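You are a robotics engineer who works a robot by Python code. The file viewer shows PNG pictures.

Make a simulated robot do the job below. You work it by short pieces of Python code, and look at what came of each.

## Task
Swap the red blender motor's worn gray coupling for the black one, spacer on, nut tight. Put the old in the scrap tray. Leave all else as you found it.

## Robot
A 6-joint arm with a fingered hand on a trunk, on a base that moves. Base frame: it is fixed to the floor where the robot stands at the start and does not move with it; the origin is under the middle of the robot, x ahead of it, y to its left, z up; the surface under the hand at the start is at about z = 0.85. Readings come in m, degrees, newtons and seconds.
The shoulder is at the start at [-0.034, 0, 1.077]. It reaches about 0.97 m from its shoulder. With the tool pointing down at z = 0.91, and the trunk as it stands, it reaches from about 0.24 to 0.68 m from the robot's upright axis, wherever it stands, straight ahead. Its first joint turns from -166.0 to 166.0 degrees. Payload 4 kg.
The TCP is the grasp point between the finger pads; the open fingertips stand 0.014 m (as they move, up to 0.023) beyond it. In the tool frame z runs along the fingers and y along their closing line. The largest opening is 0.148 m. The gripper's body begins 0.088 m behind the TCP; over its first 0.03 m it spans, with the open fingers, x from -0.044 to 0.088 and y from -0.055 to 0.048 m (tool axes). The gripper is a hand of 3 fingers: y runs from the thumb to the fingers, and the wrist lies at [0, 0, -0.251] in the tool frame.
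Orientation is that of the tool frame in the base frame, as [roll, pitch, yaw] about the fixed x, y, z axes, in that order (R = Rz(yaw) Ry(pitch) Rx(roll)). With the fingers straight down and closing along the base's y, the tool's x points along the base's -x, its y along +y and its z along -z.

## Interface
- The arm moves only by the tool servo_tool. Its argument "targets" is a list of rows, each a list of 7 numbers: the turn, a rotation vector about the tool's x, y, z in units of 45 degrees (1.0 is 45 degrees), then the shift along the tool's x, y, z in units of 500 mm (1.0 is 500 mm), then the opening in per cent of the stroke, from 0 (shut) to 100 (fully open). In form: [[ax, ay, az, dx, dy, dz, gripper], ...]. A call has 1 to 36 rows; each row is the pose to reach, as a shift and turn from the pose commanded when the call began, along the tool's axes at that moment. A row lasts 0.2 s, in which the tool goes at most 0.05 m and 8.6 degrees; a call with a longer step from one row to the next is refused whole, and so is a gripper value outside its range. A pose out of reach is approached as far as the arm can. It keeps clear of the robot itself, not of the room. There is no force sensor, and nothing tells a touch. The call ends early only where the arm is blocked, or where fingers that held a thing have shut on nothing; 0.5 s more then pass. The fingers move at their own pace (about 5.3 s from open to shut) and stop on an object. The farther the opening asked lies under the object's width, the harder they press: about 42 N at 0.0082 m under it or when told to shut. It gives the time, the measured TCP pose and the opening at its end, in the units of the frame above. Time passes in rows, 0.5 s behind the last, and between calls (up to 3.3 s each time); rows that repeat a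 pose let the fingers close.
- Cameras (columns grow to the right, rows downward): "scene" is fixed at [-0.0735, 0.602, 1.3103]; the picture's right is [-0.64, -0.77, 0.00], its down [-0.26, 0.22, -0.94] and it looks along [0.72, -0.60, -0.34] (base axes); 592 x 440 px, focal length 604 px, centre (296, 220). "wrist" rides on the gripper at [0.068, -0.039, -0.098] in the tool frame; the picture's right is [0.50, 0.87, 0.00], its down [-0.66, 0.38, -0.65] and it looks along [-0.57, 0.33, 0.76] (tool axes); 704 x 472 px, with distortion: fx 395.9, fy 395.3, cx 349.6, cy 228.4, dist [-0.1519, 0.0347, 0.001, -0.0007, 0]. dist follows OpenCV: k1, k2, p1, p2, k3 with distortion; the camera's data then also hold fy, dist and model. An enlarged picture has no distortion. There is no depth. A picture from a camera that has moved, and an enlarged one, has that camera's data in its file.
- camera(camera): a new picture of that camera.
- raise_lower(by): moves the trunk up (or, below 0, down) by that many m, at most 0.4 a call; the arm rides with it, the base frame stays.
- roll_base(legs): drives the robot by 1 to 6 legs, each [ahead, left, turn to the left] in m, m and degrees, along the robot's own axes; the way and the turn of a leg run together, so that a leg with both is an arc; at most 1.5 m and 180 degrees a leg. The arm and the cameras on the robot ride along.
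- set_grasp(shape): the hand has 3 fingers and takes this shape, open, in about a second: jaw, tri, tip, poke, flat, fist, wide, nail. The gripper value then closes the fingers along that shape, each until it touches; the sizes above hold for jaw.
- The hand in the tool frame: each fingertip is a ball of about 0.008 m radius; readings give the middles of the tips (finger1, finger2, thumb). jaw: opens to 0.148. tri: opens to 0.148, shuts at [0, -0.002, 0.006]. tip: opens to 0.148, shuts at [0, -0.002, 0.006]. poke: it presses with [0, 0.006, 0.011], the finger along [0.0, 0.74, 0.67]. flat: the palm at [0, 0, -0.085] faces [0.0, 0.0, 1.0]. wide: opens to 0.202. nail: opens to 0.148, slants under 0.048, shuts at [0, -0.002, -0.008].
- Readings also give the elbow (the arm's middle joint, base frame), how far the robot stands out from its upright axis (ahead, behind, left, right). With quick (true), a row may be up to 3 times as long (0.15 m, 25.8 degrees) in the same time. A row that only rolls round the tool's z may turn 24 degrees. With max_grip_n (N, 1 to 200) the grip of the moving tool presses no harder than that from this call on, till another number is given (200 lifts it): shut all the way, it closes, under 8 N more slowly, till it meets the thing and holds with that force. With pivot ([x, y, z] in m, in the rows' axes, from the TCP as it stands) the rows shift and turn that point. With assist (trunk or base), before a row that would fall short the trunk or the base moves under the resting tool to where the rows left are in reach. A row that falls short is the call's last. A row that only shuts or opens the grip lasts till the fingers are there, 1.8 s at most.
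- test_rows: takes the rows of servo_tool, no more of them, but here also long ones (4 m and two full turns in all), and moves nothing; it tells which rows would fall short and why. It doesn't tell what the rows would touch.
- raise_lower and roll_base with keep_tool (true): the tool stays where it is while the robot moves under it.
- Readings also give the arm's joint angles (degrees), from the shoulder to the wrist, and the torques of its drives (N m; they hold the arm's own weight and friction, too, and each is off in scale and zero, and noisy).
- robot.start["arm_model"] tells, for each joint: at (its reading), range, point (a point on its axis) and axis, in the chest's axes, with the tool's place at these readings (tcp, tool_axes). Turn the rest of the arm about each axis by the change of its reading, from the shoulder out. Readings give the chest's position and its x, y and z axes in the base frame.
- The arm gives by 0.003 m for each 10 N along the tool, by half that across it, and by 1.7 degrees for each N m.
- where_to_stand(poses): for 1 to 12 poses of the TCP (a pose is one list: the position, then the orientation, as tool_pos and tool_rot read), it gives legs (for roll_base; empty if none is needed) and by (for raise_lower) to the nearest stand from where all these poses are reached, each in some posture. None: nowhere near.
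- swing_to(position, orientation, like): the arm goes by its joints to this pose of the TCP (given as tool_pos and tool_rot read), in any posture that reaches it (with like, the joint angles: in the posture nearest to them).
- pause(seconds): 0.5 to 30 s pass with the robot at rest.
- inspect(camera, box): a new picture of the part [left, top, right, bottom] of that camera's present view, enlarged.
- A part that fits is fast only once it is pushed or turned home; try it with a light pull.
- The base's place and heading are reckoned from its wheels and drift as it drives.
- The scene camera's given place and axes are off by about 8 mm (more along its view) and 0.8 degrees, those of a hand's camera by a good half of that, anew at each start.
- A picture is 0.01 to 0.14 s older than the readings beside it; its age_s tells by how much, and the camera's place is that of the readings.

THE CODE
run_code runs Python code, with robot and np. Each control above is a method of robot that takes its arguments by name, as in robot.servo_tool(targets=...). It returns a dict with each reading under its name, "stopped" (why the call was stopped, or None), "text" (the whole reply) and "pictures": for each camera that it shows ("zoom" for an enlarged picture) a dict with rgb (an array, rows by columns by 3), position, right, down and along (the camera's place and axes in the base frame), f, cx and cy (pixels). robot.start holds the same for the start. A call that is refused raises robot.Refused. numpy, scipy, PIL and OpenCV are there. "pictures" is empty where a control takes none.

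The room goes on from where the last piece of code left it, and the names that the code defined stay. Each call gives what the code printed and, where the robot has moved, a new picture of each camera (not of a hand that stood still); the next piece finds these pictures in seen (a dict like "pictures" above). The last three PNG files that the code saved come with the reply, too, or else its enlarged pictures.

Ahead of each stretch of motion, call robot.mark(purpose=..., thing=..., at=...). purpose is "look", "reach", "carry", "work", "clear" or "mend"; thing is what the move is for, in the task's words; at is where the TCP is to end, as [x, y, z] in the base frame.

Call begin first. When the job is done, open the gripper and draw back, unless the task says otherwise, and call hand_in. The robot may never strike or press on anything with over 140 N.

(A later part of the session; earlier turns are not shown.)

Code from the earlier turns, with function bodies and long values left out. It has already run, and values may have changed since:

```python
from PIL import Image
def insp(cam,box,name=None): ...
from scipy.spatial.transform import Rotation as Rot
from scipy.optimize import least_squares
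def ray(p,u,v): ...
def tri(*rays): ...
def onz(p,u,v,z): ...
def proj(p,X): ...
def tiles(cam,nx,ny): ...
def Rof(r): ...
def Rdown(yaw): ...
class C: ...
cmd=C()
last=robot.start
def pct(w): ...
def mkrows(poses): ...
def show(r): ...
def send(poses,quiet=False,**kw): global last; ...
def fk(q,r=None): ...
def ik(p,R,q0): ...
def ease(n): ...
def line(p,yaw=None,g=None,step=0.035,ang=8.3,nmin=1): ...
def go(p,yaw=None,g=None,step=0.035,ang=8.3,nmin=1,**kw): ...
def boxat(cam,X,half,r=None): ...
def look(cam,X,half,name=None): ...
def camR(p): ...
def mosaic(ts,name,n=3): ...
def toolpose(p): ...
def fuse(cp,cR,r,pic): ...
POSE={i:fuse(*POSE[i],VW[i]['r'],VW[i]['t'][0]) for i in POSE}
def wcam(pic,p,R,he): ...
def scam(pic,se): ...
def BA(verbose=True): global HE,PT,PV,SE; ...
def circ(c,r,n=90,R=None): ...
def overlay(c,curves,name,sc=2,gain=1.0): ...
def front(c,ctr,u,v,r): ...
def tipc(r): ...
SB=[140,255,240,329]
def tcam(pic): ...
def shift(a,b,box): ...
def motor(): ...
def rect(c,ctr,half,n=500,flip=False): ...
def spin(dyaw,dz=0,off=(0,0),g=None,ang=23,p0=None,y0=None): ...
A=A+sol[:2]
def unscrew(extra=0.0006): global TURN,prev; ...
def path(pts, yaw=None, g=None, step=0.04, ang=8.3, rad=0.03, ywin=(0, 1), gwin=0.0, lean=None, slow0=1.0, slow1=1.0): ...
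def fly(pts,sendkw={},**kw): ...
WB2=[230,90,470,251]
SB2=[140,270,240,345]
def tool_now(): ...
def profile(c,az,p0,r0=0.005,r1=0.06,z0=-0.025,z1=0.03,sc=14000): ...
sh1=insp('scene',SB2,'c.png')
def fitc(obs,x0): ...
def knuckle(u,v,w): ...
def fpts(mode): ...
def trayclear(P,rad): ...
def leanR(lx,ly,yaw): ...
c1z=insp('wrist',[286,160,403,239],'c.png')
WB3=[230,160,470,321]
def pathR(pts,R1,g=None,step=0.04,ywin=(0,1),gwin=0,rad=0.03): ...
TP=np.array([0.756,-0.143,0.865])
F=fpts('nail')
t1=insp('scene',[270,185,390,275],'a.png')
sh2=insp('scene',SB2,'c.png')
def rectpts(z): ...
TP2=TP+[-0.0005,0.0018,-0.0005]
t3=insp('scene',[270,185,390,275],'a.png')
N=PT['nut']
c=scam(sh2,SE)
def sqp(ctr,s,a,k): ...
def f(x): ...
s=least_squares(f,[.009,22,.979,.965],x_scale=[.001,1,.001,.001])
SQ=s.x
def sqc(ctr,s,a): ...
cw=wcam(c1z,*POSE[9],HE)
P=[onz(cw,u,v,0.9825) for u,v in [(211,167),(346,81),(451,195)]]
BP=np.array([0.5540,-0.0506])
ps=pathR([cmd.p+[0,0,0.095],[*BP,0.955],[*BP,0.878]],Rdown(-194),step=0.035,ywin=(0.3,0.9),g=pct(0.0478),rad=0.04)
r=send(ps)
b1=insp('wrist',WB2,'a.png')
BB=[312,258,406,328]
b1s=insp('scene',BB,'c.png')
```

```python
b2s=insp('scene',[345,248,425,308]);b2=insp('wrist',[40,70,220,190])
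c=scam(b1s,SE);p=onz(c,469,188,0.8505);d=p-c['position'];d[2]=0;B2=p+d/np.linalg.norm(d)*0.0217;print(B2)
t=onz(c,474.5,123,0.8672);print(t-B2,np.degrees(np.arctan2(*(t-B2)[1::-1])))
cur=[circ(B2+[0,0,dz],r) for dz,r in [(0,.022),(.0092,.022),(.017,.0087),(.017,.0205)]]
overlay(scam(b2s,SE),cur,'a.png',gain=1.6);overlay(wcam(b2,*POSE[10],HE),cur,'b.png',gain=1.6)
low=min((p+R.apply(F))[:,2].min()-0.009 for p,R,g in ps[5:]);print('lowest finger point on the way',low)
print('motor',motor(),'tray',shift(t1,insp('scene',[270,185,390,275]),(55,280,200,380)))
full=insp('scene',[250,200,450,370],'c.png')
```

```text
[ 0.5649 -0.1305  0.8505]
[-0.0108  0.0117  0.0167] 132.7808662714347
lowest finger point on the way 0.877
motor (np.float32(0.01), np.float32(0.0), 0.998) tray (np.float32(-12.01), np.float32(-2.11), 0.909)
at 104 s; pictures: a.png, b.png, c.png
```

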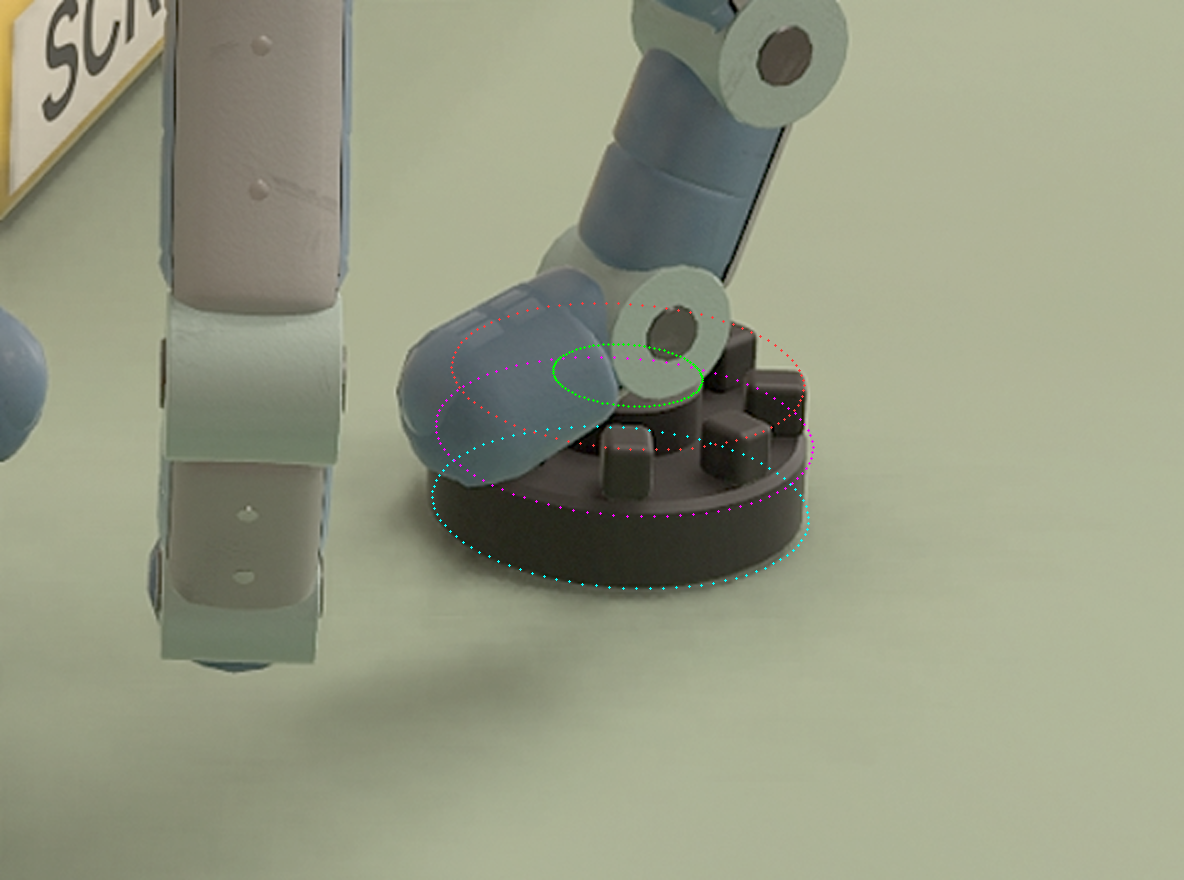

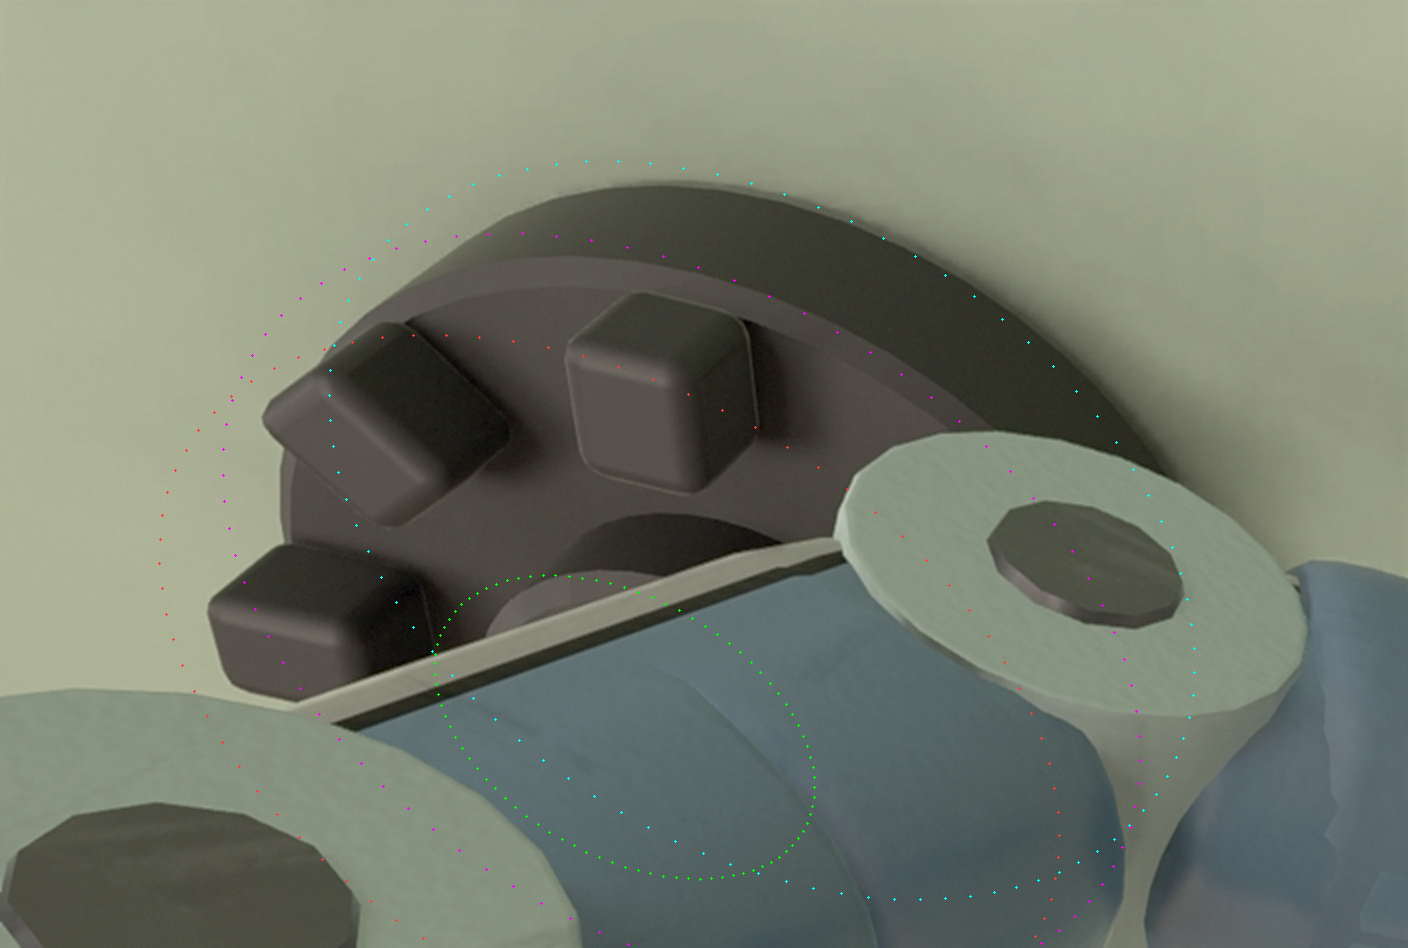

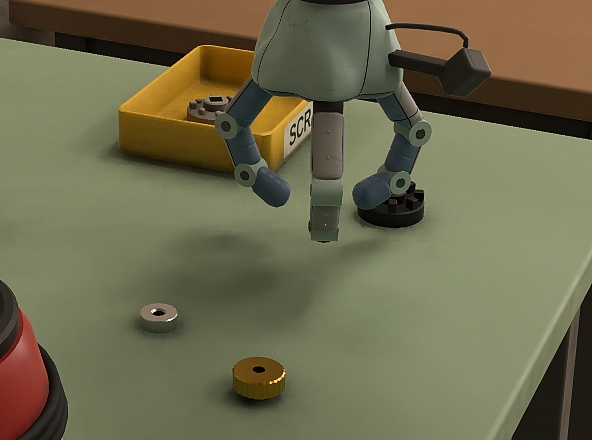

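```python
BP=np.array([0.5662,-0.1288])
robot.mark(purpose='reach',thing='black coupling',at=[*BP,0.8505])
r=fly([[0.5601,-0.09,0.893],[*BP,0.877]],step=0.03,rad=0.05,g=pct(0.0478))
b1=insp('wrist',WB2,'a.png');BB=[340,245,434,315];b1s=insp('scene',BB,'c.png');POSE[10]=fuse(cmd.p,cmd.R,r,b1)
tt=insp('scene',[270,185,390,275]);Image.fromarray(np.hstack([t1['rgb'][150:,:300],tt['rgb'][150:,:300]])).save('b.png')
```

```text
{'stopped': None, 'time': 105.2, 'tool_pos': [0.5669, -0.1293, 0.8763], 'tool_rot': [179.7, 0.1, 165.8], 'grip_width': 0.0483}
  tips [[0.0272, 0.0154, -0.008], [-0.0282, 0.016, -0.0084], [0.0009, -0.032, -0.0079]]
  q [12.6, 39.9, 0.0, 75.6, 2.7, 55.1, -89.8] tau [-0.1, -22.67, 0.17, -6.83, -0.12, -0.24, 0.17]
at 105 s; pictures: scene, wrist, a.png, c.png, b.png
```

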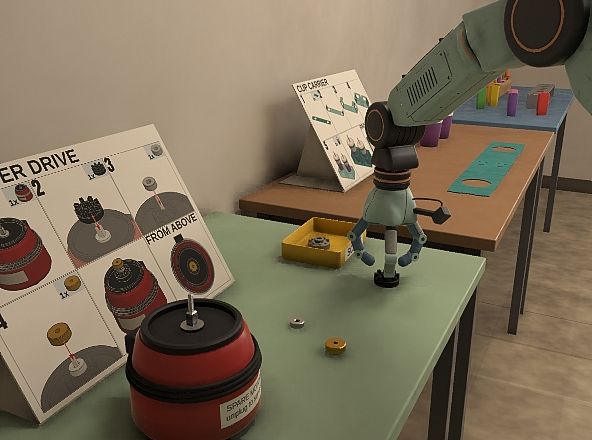

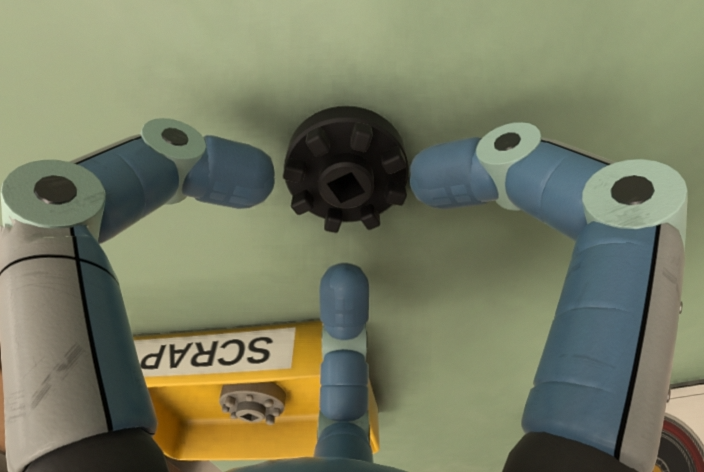

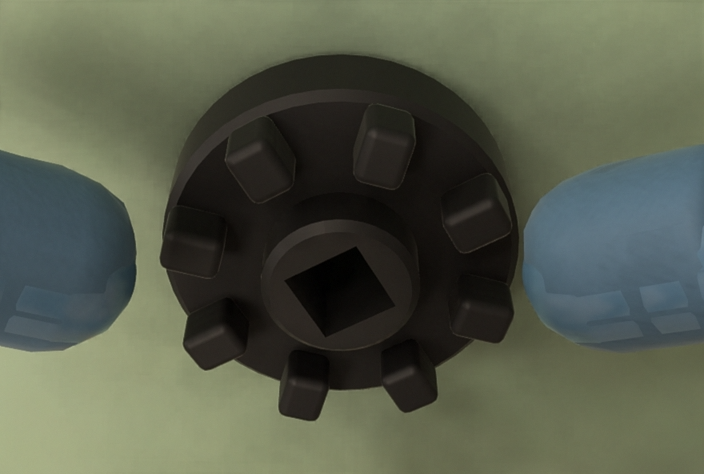

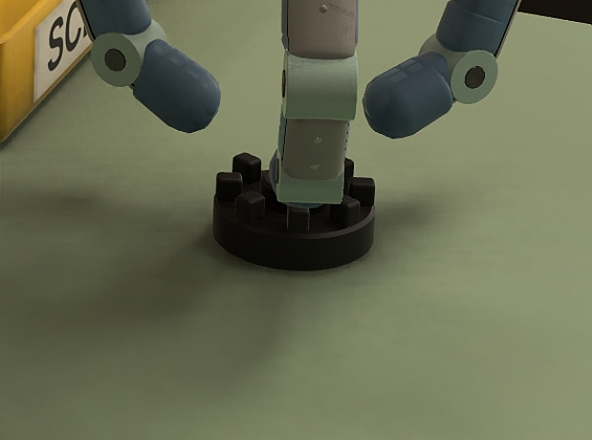

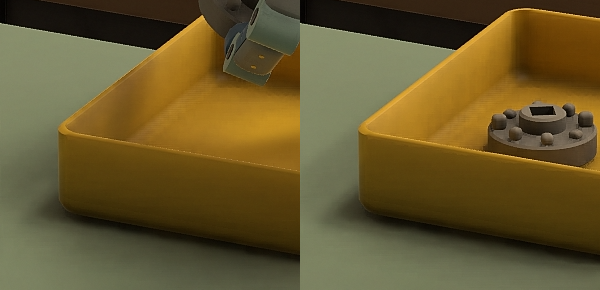

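```python
def sqfit(pic,uvs,z):
    P=np.array([onz(tcam(pic),u,v,z) for u,v in uvs]);a=[];l=[]
    for i in range(4):
        d=cmd.R.apply(P[(i+1)%4]-P[i]);a.append(np.degrees(np.arctan2(d[1],d[0]))%90);l.append(np.linalg.norm(d))
    return P.mean(0),np.array(a),np.array(l)*1000
o,a_,l_=sqfit(b1,[(285,281),(357,246.5),(395,304),(326,336.5)],0.8765-0.8672);print(o,a_,l_)
BP=cmd.p[:2]+cmd.R.apply(o)[:2];print(BP)
assert np.linalg.norm(o[:2])<0.004
robot.mark(purpose='reach',thing='black coupling',at=[*BP,0.8503])
ps=[(np.r_[BP,z],cmd.R,cmd.g) for z in (0.873,0.866,0.859,0.8535,0.8503)]
r=send(ps);b3=insp('wrist',WB3,'c.png')
r=send([(cmd.p,cmd.R,0)],max_grip_n=10);print(tipc(r))
b4=insp('wrist',WB3,'a.png');b4s=insp('scene',BB,'b.png')
```

```text
[0.0008 0.0005 0.0093] [45.47   45.3226 46.3765 45.6933] [9.7408 9.3535 9.6809 9.5067]
[ 0.5656 -0.1281]
{'stopped': None, 'time': 106.5, 'tool_pos': [0.5654, -0.1291, 0.8505], 'tool_rot': [179.8, 0.2, 165.8], 'grip_width': 0.0482}
  tips [[0.0272, 0.0154, -0.008], [-0.0278, 0.0158, -0.008], [0.0009, -0.032, -0.0079]]
  q [12.4, 42.0, 0.0, 76.3, 2.7, 52.2, -89.7] tau [0.54, -22.33, 0.15, -6.55, 0.02, -0.21, 0.05]
{'stopped': None, 'time': 107.5, 'tool_pos': [0.5652, -0.1291, 0.8502], 'tool_rot': [179.8, 0.2, 165.8], 'grip_width': 0.0384}
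  tips [[0.0224, 0.0132, -0.0084], [-0.0234, 0.0134, -0.009], [0.0002, -0.0263, -0.009]]
  q [12.4, 42.0, 0.0, 76.4, 2.7, 52.2, -89.7] tau [0.51, -22.7, 0.42, -6.95, -0.05, -0.19, 0.11]
(array([-0.5576,  0.1143, 26.4251]), np.float64(-8.8))
at 108 s; pictures: scene, wrist, c.png, a.png, b.png
```

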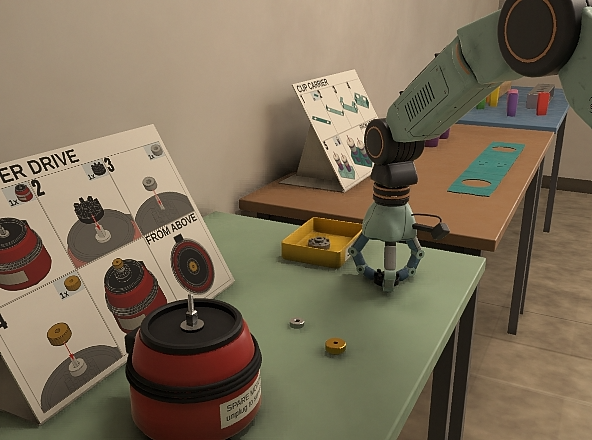

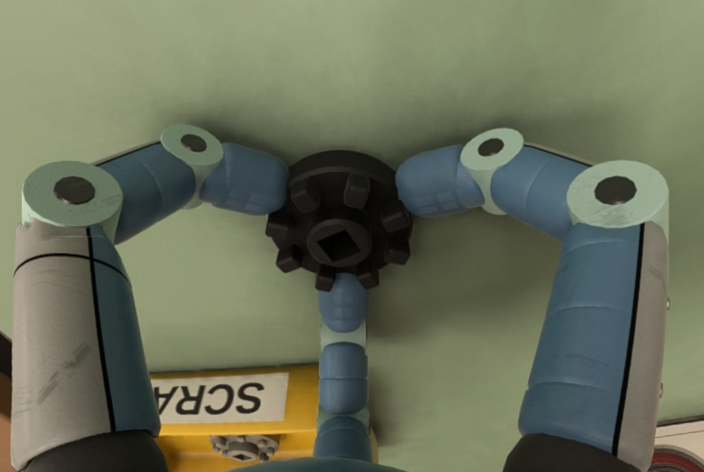

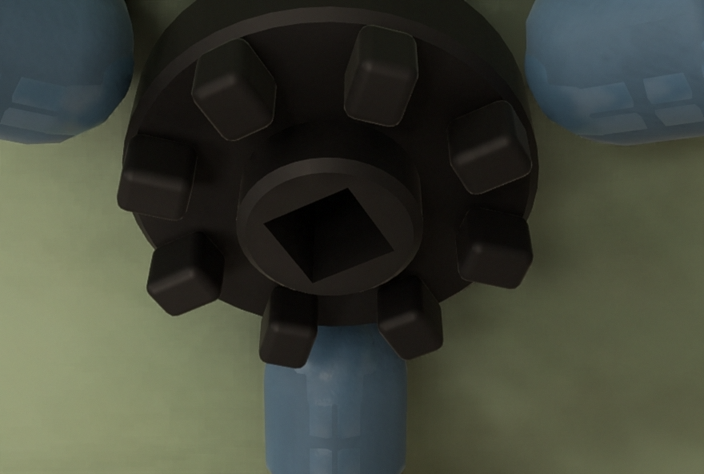

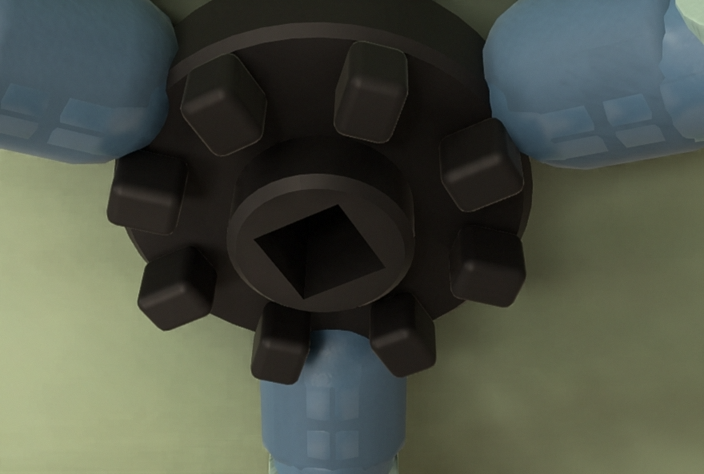

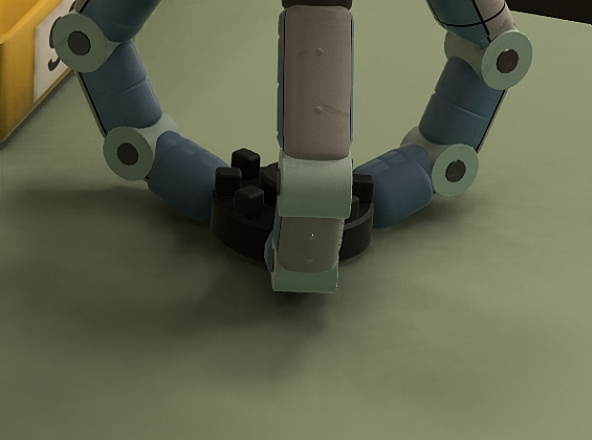

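```python
robot.mark(purpose='carry',thing='black coupling',at=[*A,0.964])
r=fly([[*BP,0.96],[0.51,0.12,1.05],[*A,1.045],[*A,1.009]],yaw=-127,ywin=(0.15,0.85),step=0.038,rad=0.04)
b5=insp('wrist',[230,140,470,301],'a.png');b5s=insp('scene',SB,'b.png');POSE[11]=fuse(cmd.p,cmd.R,r,b5);print(motor())
```

```text
{'stopped': None, 'time': 112.4, 'tool_pos': [0.4722, 0.3029, 1.008], 'tool_rot': [-179.7, 0.1, -127.1], 'grip_width': 0.0376}
  tips [[0.0233, 0.0141, -0.0091], [-0.0234, 0.0133, -0.0081], [-0.0007, -0.0253, -0.009]]
  q [-32.9, 28.7, 0.0, 75.4, -5.7, 67.8, -108.3] tau [-1.65, -20.94, 0.32, -7.28, -0.04, -0.23, 0.12]
(np.float32(0.01), np.float32(0.0), 0.998)
at 112 s; pictures: scene, wrist, a.png, b.png
```

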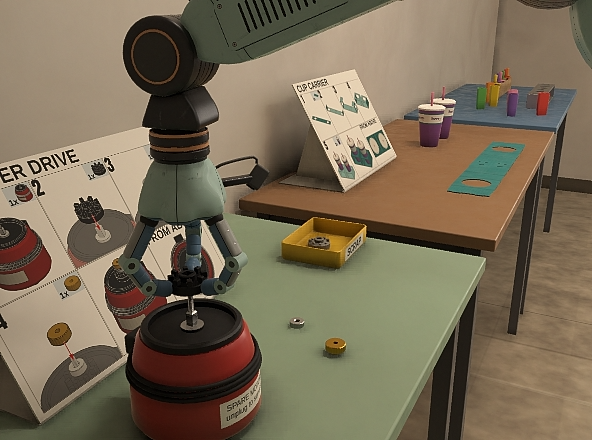

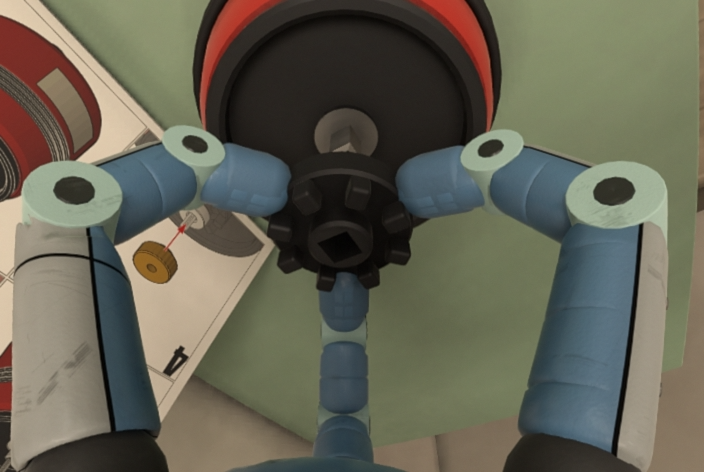

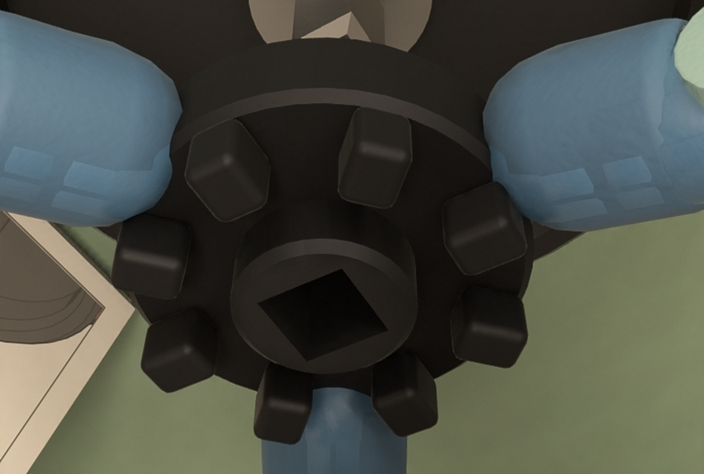

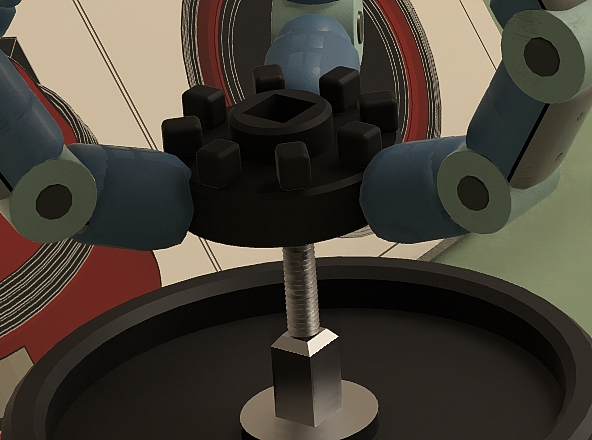

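```python
b5f=insp('wrist',[288,92,405,171],'c.png')
cs=scam(b5s,SE);cw=wcam(b5,*POSE[11],HE)
sc_=np.array([(245,111),(280,93),(316,104),(281,123)]);wc_=np.array([(258,303),(342,268),(389,329),(307,361)])
def xdiag(q):
    h=np.c_[q,np.ones(4)];x=np.cross(np.cross(h[0],h[2]),np.cross(h[1],h[3]));return x[:2]/x[2]
H,e=tri(ray(cs,*xdiag(sc_)),ray(cw,*xdiag(wc_)));print(H,e,'offset',(H-N)[:2]*1000,'in tool',POSE[11][1].inv().apply(H-POSE[11][0]))
print(sqfit(b5,wc_,POSE[11][0][2]-H[2]))
P=np.array([onz(cs,*uv,H[2]) for uv in sc_]);print([np.degrees(np.arctan2(*(P[(i+1)%4]-P[i])[1::-1]))%90 for i in range(4)])
cur=[circ(H+[0,0,dz],r) for dz,r in [(0,.0087),(-.007,.0095),(-.007,.0211),(-.017,.0218),(0.0,.0205)]]
overlay(cs,cur,'a.png',gain=2);overlay(cw,cur,'b.png',gain=2)
overlay(wcam(b5f,*POSE[11],HE),[circ([*N[:2],0.9648],.0133)]+[sqc(np.r_[N[:2],z],.009,22.6) for z in (0.9794,0.9648)],'c.png')
```

```text
[0.4725 0.3032 1.0276] [0.0004659719604787177, 0.0004659719604788941] offset [0.6815 0.9185] in tool [-0.0011 -0.0005 -0.0192]
(array([-0.0005, -0.0005, -0.0192]), array([21.9672, 22.6496, 21.9155, 22.1946]), array([9.4376, 9.4084, 9.5123, 9.3992]))
[np.float64(18.00403155809387), np.float64(17.56584896839479), np.float64(19.142993783998435), np.float64(15.948091593466206)]
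at 112 s; pictures: a.png, b.png, c.png
```

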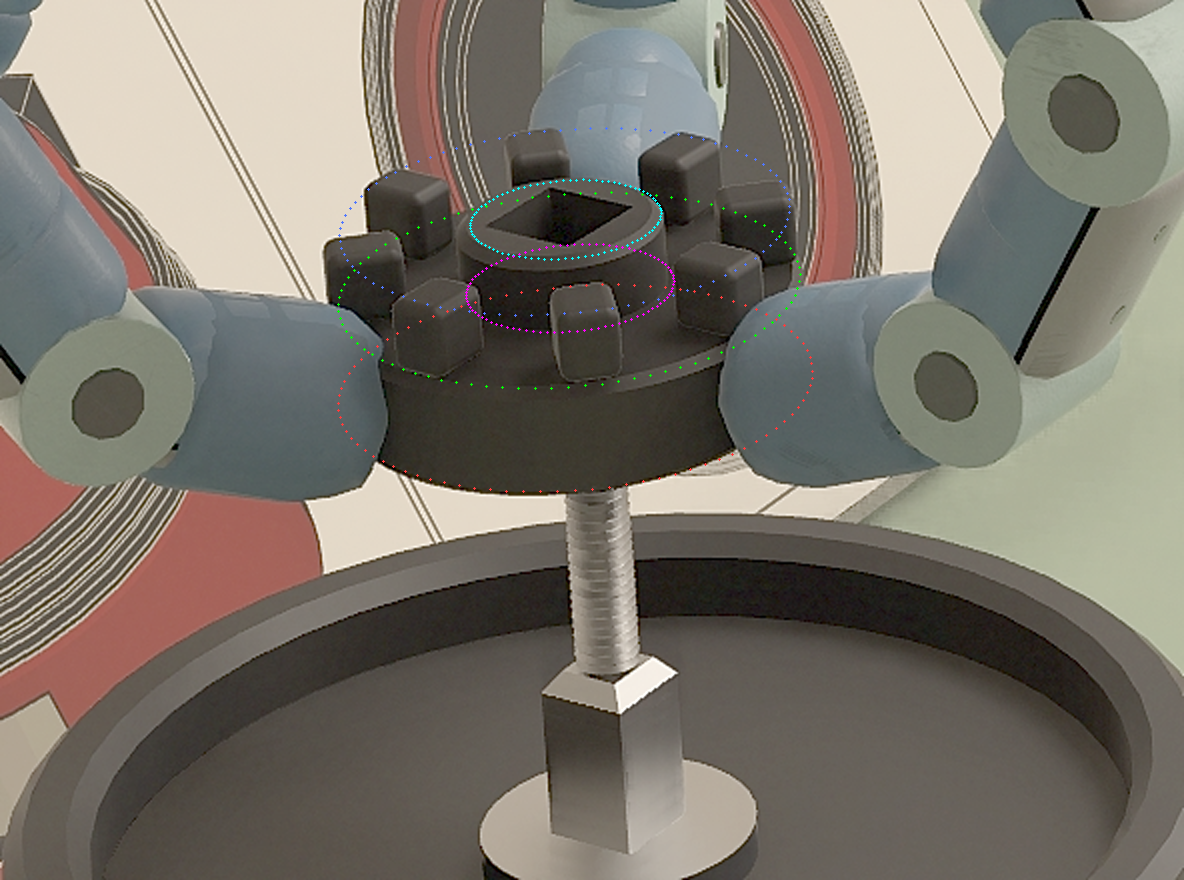

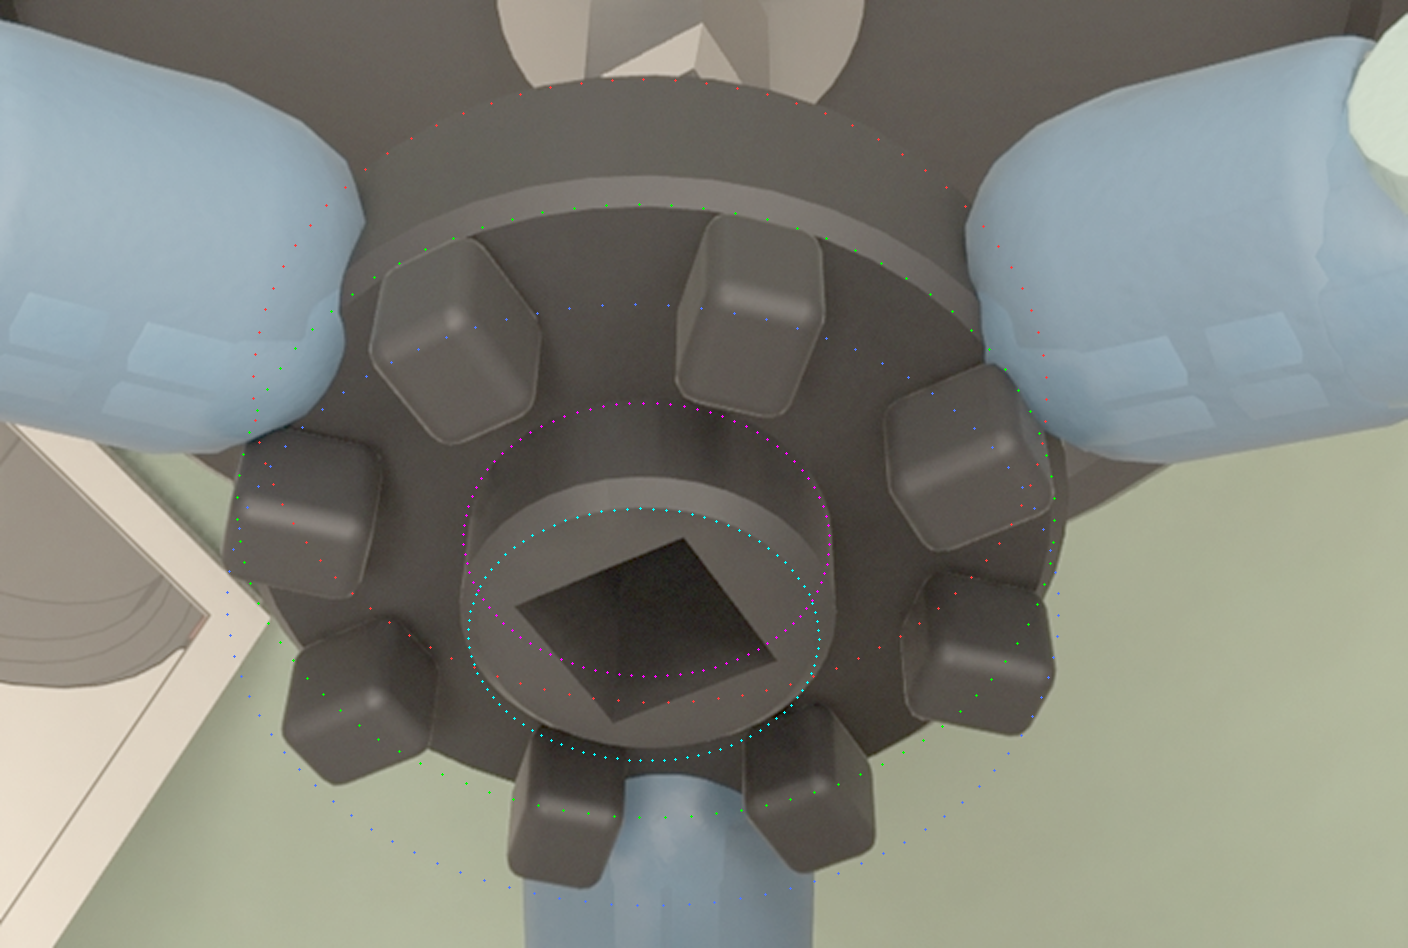

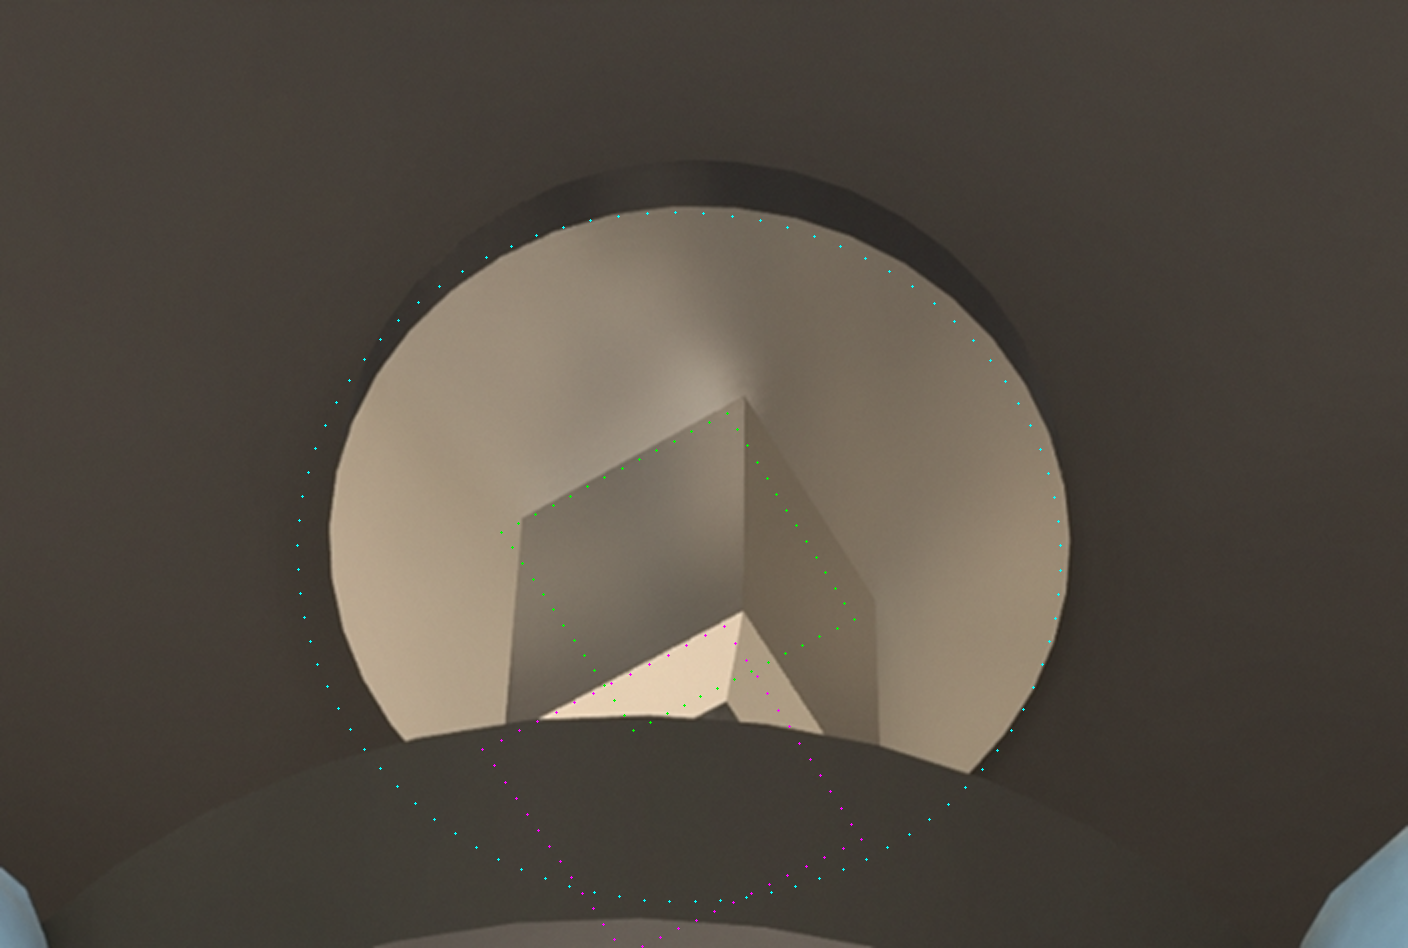

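```python
u3=np.array([(298,367),(410,359),(174,315),(118,206),(514,289),(233,141),(392,126),(478,194),(263,223),(347,188),(394,250),(312,283)],float)
u5=np.array([(293,444),(404,436),(168,392),(112,284),(508,368),(225,221),(387,208),(470,275),(257.5,303),(341.5,268.5),(388,330),(306,361)],float)
Mo=np.array([onz(tcam(b3),*uv,-0.0170) for uv in u3]);m0=Mo[8:].mean(0);Mo-=m0;print('flat ref',m0,np.linalg.norm(np.diff(Mo[8:],axis=0),axis=1))
sc_=np.array([(243.3,113),(275.8,94.3),(317,103.8),(283.8,122.8)])
p11,R11=POSE[11]
def f(x):
    p=p11+x[6:9];cw=wcam(b5,p,R11,HE);cf=wcam(b5f,p,R11,HE)
    X=x[:3]+(Rot.from_rotvec(x[3:6])*R11).apply(Mo)
    res=list((proj(cw,X)-u5).ravel());ps_=proj(cs,X[8:])
    for uv in sc_: res+=list(ps_[np.argmin(np.linalg.norm(ps_-uv,axis=1))]-uv)
    Q=proj(cf,np.array([sqp(np.r_[N[:2],z],.009,22.6+x[9],k) for z in (0.9794,0.9648) for k in range(4)]))
    for uv in [(372,198),(260.5,259),(437.5,300),(371.5,305)]: res+=list(Q[np.argmin(np.linalg.norm(Q-uv,axis=1))]-uv)
    return np.r_[res,x[6:9]/0.001]
s=least_squares(f,np.r_[H,np.zeros(7)],x_scale=[.001]*3+[.01]*3+[.001]*3+[1]);x=s.x;print(s.fun.round(1))
RC=Rot.from_rotvec(x[3:6])*R11;ax=RC.apply([0,0,-1])
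print('top off',(x[:3]-N)*1000,'axis',ax,'tilt',np.degrees(np.arccos(ax[2])),'bottom off',(x[:3]-ax*0.017-N)*1000,'dpose',x[6:9]*1000,'shaft angle',22.6+x[9])
X=RC.apply(Mo[8:]);print([np.degrees(np.arctan2(*(X[(i+1)%4]-X[i])[1::-1]))%90 for i in range(4)],R11.apply([0,0,-1]))
```

```text
flat ref [ 0.0003 -0.0004 -0.017 ] [0.0095 0.0095 0.0096]
[-0.7 -0.5  0.4  0.4  0.  -0.3 -0.5  0.6  0.5  0.5  1.4  0.5 -1.3 -0.4  2.2 -0.  -0.8 -0.9 -0.7 -0.2  0.1 -0.6 -0.   0.3 -0.8 -0.1 -0.3 -0.6 -1.
 -0.   0.5  0.4 -0.   0.5  0.1  0.6 -0.4  0.5  0.  -0.9  0.7  0.1  0.7]
top off [ 1.2968  1.1704 23.1815] axis [0.0046 0.0056 1.    ] tilt 0.4177043432043068 bottom off [1.2181 1.0746 6.182 ] dpose [0.7281 0.1075 0.6885] shaft angle 23.53865660382204
[np.float64(21.497807460123653), np.float64(22.6366071747632), np.float64(22.20016907185759), np.float64(21.726030924957783)] [-0.0035  0.0013  1.    ]
at 112 s; pictures: none, as the robot has not moved
```

```python
A2=A+[-0.0010,-0.0009];cmd.yaw=-126
ps=[(np.r_[A2,z],Rdown(-126),0) for z in (1.0075,1.005,1.002,0.999,0.995,0.990,0.986,0.9835)]
r=send(ps)
b6=insp('wrist',[280,205,397,284],'a.png');b6s=insp('scene',SB2,'b.png')
overlay(b6,[],'a.png',sc=1,gain=1.8);overlay(b6s,[],'b.png',sc=2,gain=1.8)
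```

```text
{'stopped': None, 'time': 114.3, 'tool_pos': [0.4708, 0.3023, 0.9828], 'tool_rot': [-179.7, 0.1, -126.1], 'grip_width': 0.0372}
  tips [[0.0228, 0.0144, -0.0075], [-0.0234, 0.0133, -0.0081], [-0.0007, -0.0253, -0.009]]
  q [-32.6, 29.7, 0.0, 77.9, -5.8, 64.2, -109.2] tau [-1.47, -20.46, 0.34, -7.35, 0.01, -0.24, 0.09]
at 114 s; pictures: scene, wrist, a.png, b.png
```

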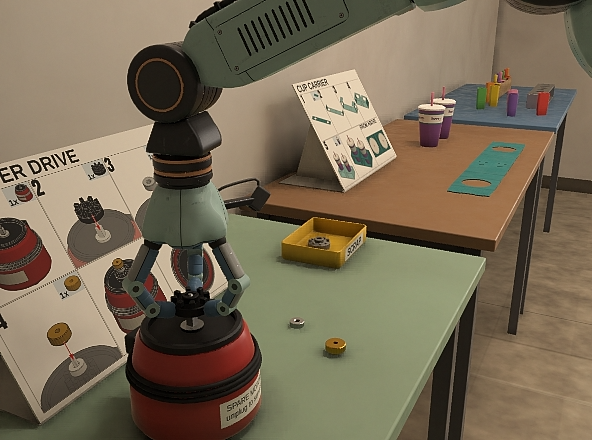

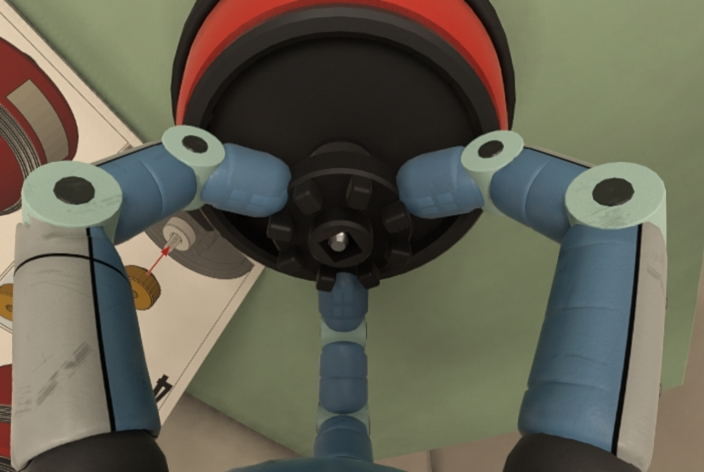

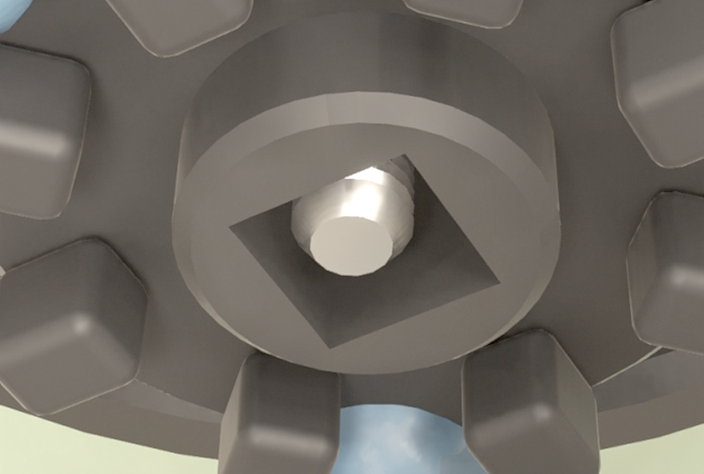

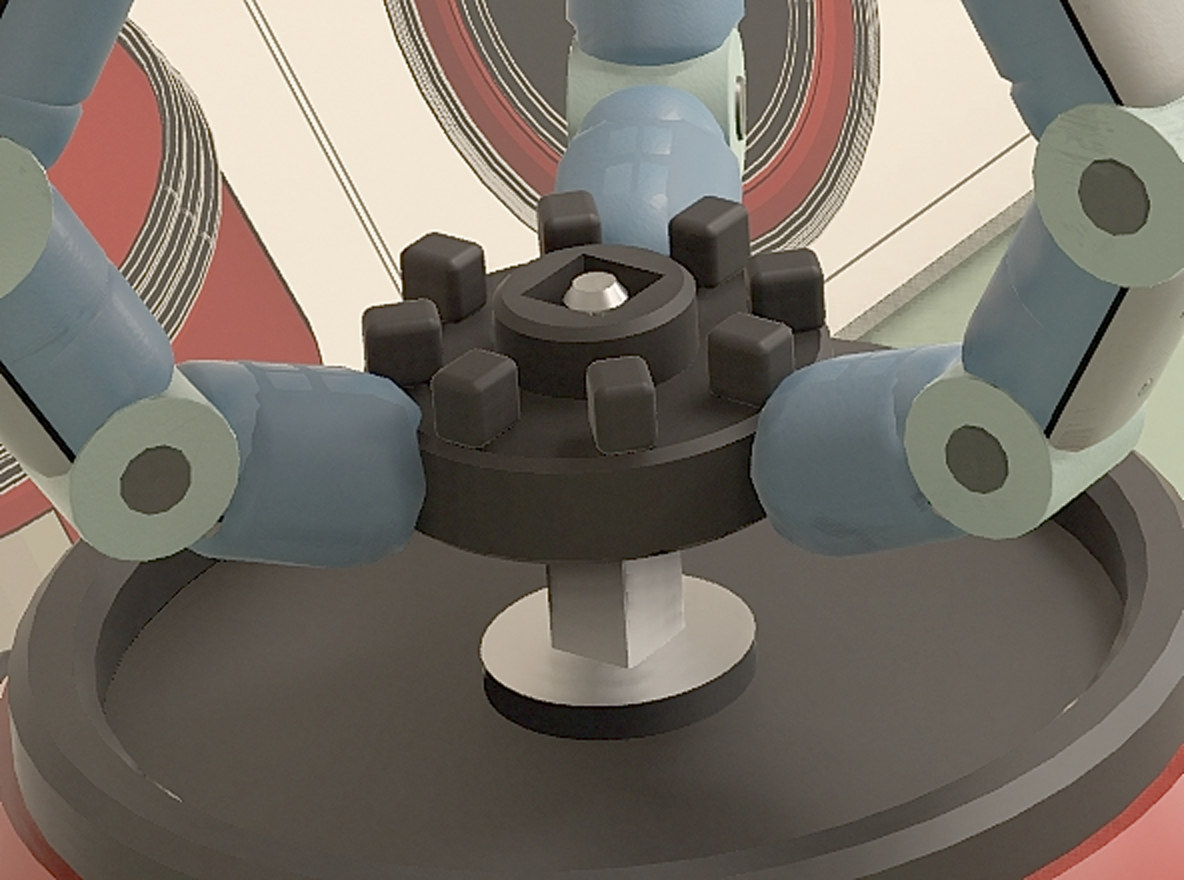

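```python
def rel(w,s,aw,as_,bw,bs):
    cw=wcam(w,*fuse(cmd.p,cmd.R,last,w),HE);cs=scam(s,SE)
    a=tri(ray(cw,*aw),ray(cs,*as_))[0];b=tri(ray(cw,*bw),ray(cs,*bs))[0];return a-b
d=rel(b6,b6s,(351.5,246),(297,142),xdiag(np.array([(230,226),(406,154),(500,282),(331,349)])),(296.7,141.7));print(d*1000)
A2=A2+d[:2]
robot.mark(purpose='carry',thing='black coupling',at=[*A2,0.963])
r=send([(np.r_[A2,z],cmd.R,0) for z in (0.9825,0.981,0.9795,0.978,0.976,0.974)])
b7=insp('wrist',WB3);b7s=insp('scene',SB2);print(shift(b6s,b7s,(180,150,400,230)),motor())
overlay(b7,[],'a.png',sc=1,gain=1.8);overlay(b7s,[],'b.png',sc=1,gain=1.8)
```

```text
[ 0.6831 -0.3581 -0.3889]
{'stopped': None, 'time': 116.0, 'tool_pos': [0.4718, 0.3004, 0.9734], 'tool_rot': [-179.7, 0.1, -126.1], 'grip_width': 0.0378}
  tips [[0.0229, 0.0139, -0.0097], [-0.0231, 0.0139, -0.0089], [-0.0007, -0.0253, -0.009]]
  q [-32.5, 30.3, 0.0, 78.5, -5.9, 63.1, -109.1] tau [-1.84, -20.88, 0.53, -7.34, -0.09, -0.25, 0.11]
(np.float32(6.72), np.float32(44.75), 0.704) (np.float32(0.01), np.float32(0.0), 0.998)
at 116 s; pictures: scene, wrist, a.png, b.png
```

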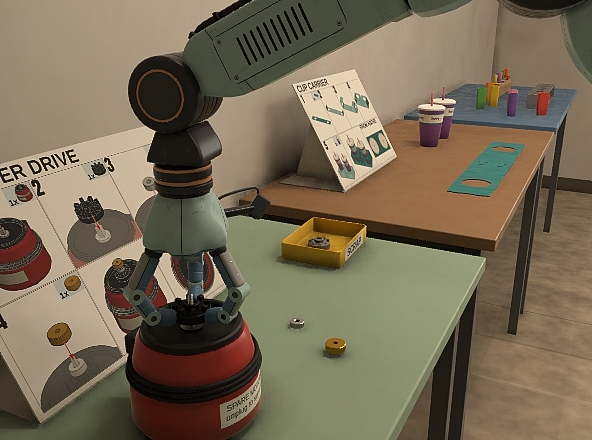

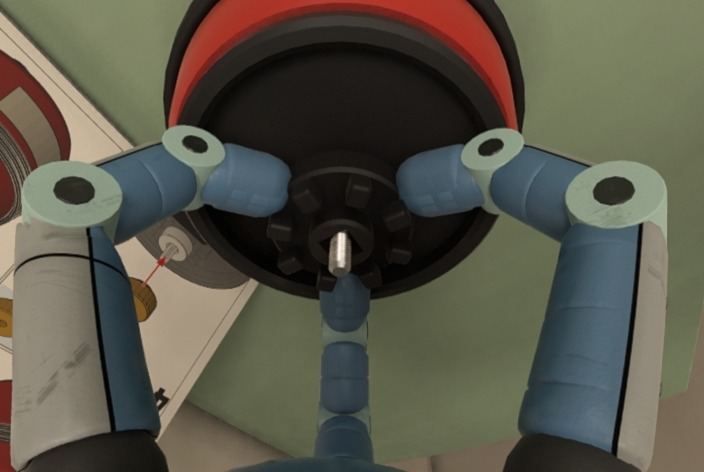

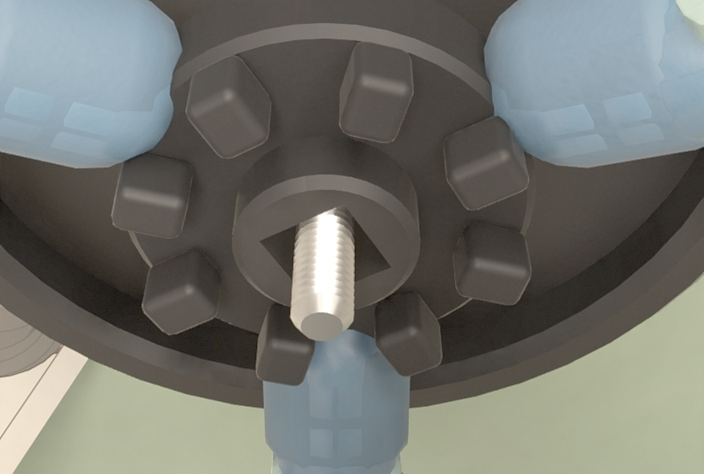

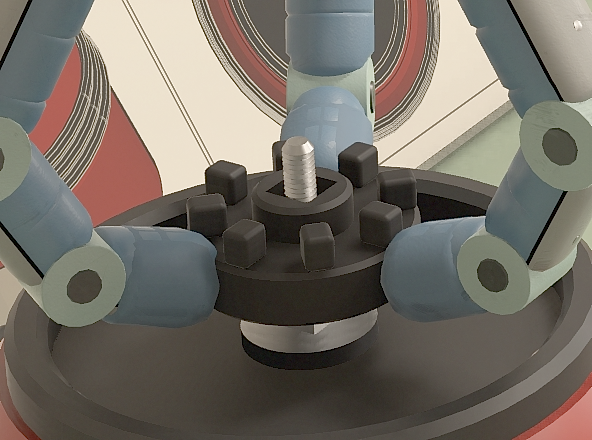

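```python
A2=A2+[0,0.0002]
r=send([(np.r_[A2,z],cmd.R,0) for z in (0.972,0.969,0.966,0.9635,0.962)])
b8=insp('wrist',WB3);b8s=insp('scene',SB2);print(motor())
overlay(b8,[],'a.png',sc=1,gain=1.8)
ref=[circ(N+[0,0,dz],r) for dz,r in [(-.022,.0087),(-.039,.022)]]
overlay(scam(b8s,SE),ref,'b.png',gain=1.8);overlay(scam(sh1,SE),ref,'c.png',gain=1.3)
```

```text
{'stopped': None, 'time': 117.2, 'tool_pos': [0.4709, 0.3006, 0.9623], 'tool_rot': [-179.7, 0.1, -126.1], 'grip_width': 0.0379}
  tips [[0.0229, 0.0139, -0.0097], [-0.0231, 0.0139, -0.0089], [-0.0007, -0.0253, -0.009]]
  q [-32.4, 31.0, 0.0, 79.2, -5.9, 61.7, -109.1] tau [-1.57, -19.23, 0.35, -6.74, -0.08, -0.06, 0.12]
(np.float32(0.01), np.float32(0.0), 0.998)
at 117 s; pictures: scene, wrist, a.png, b.png, c.png
```

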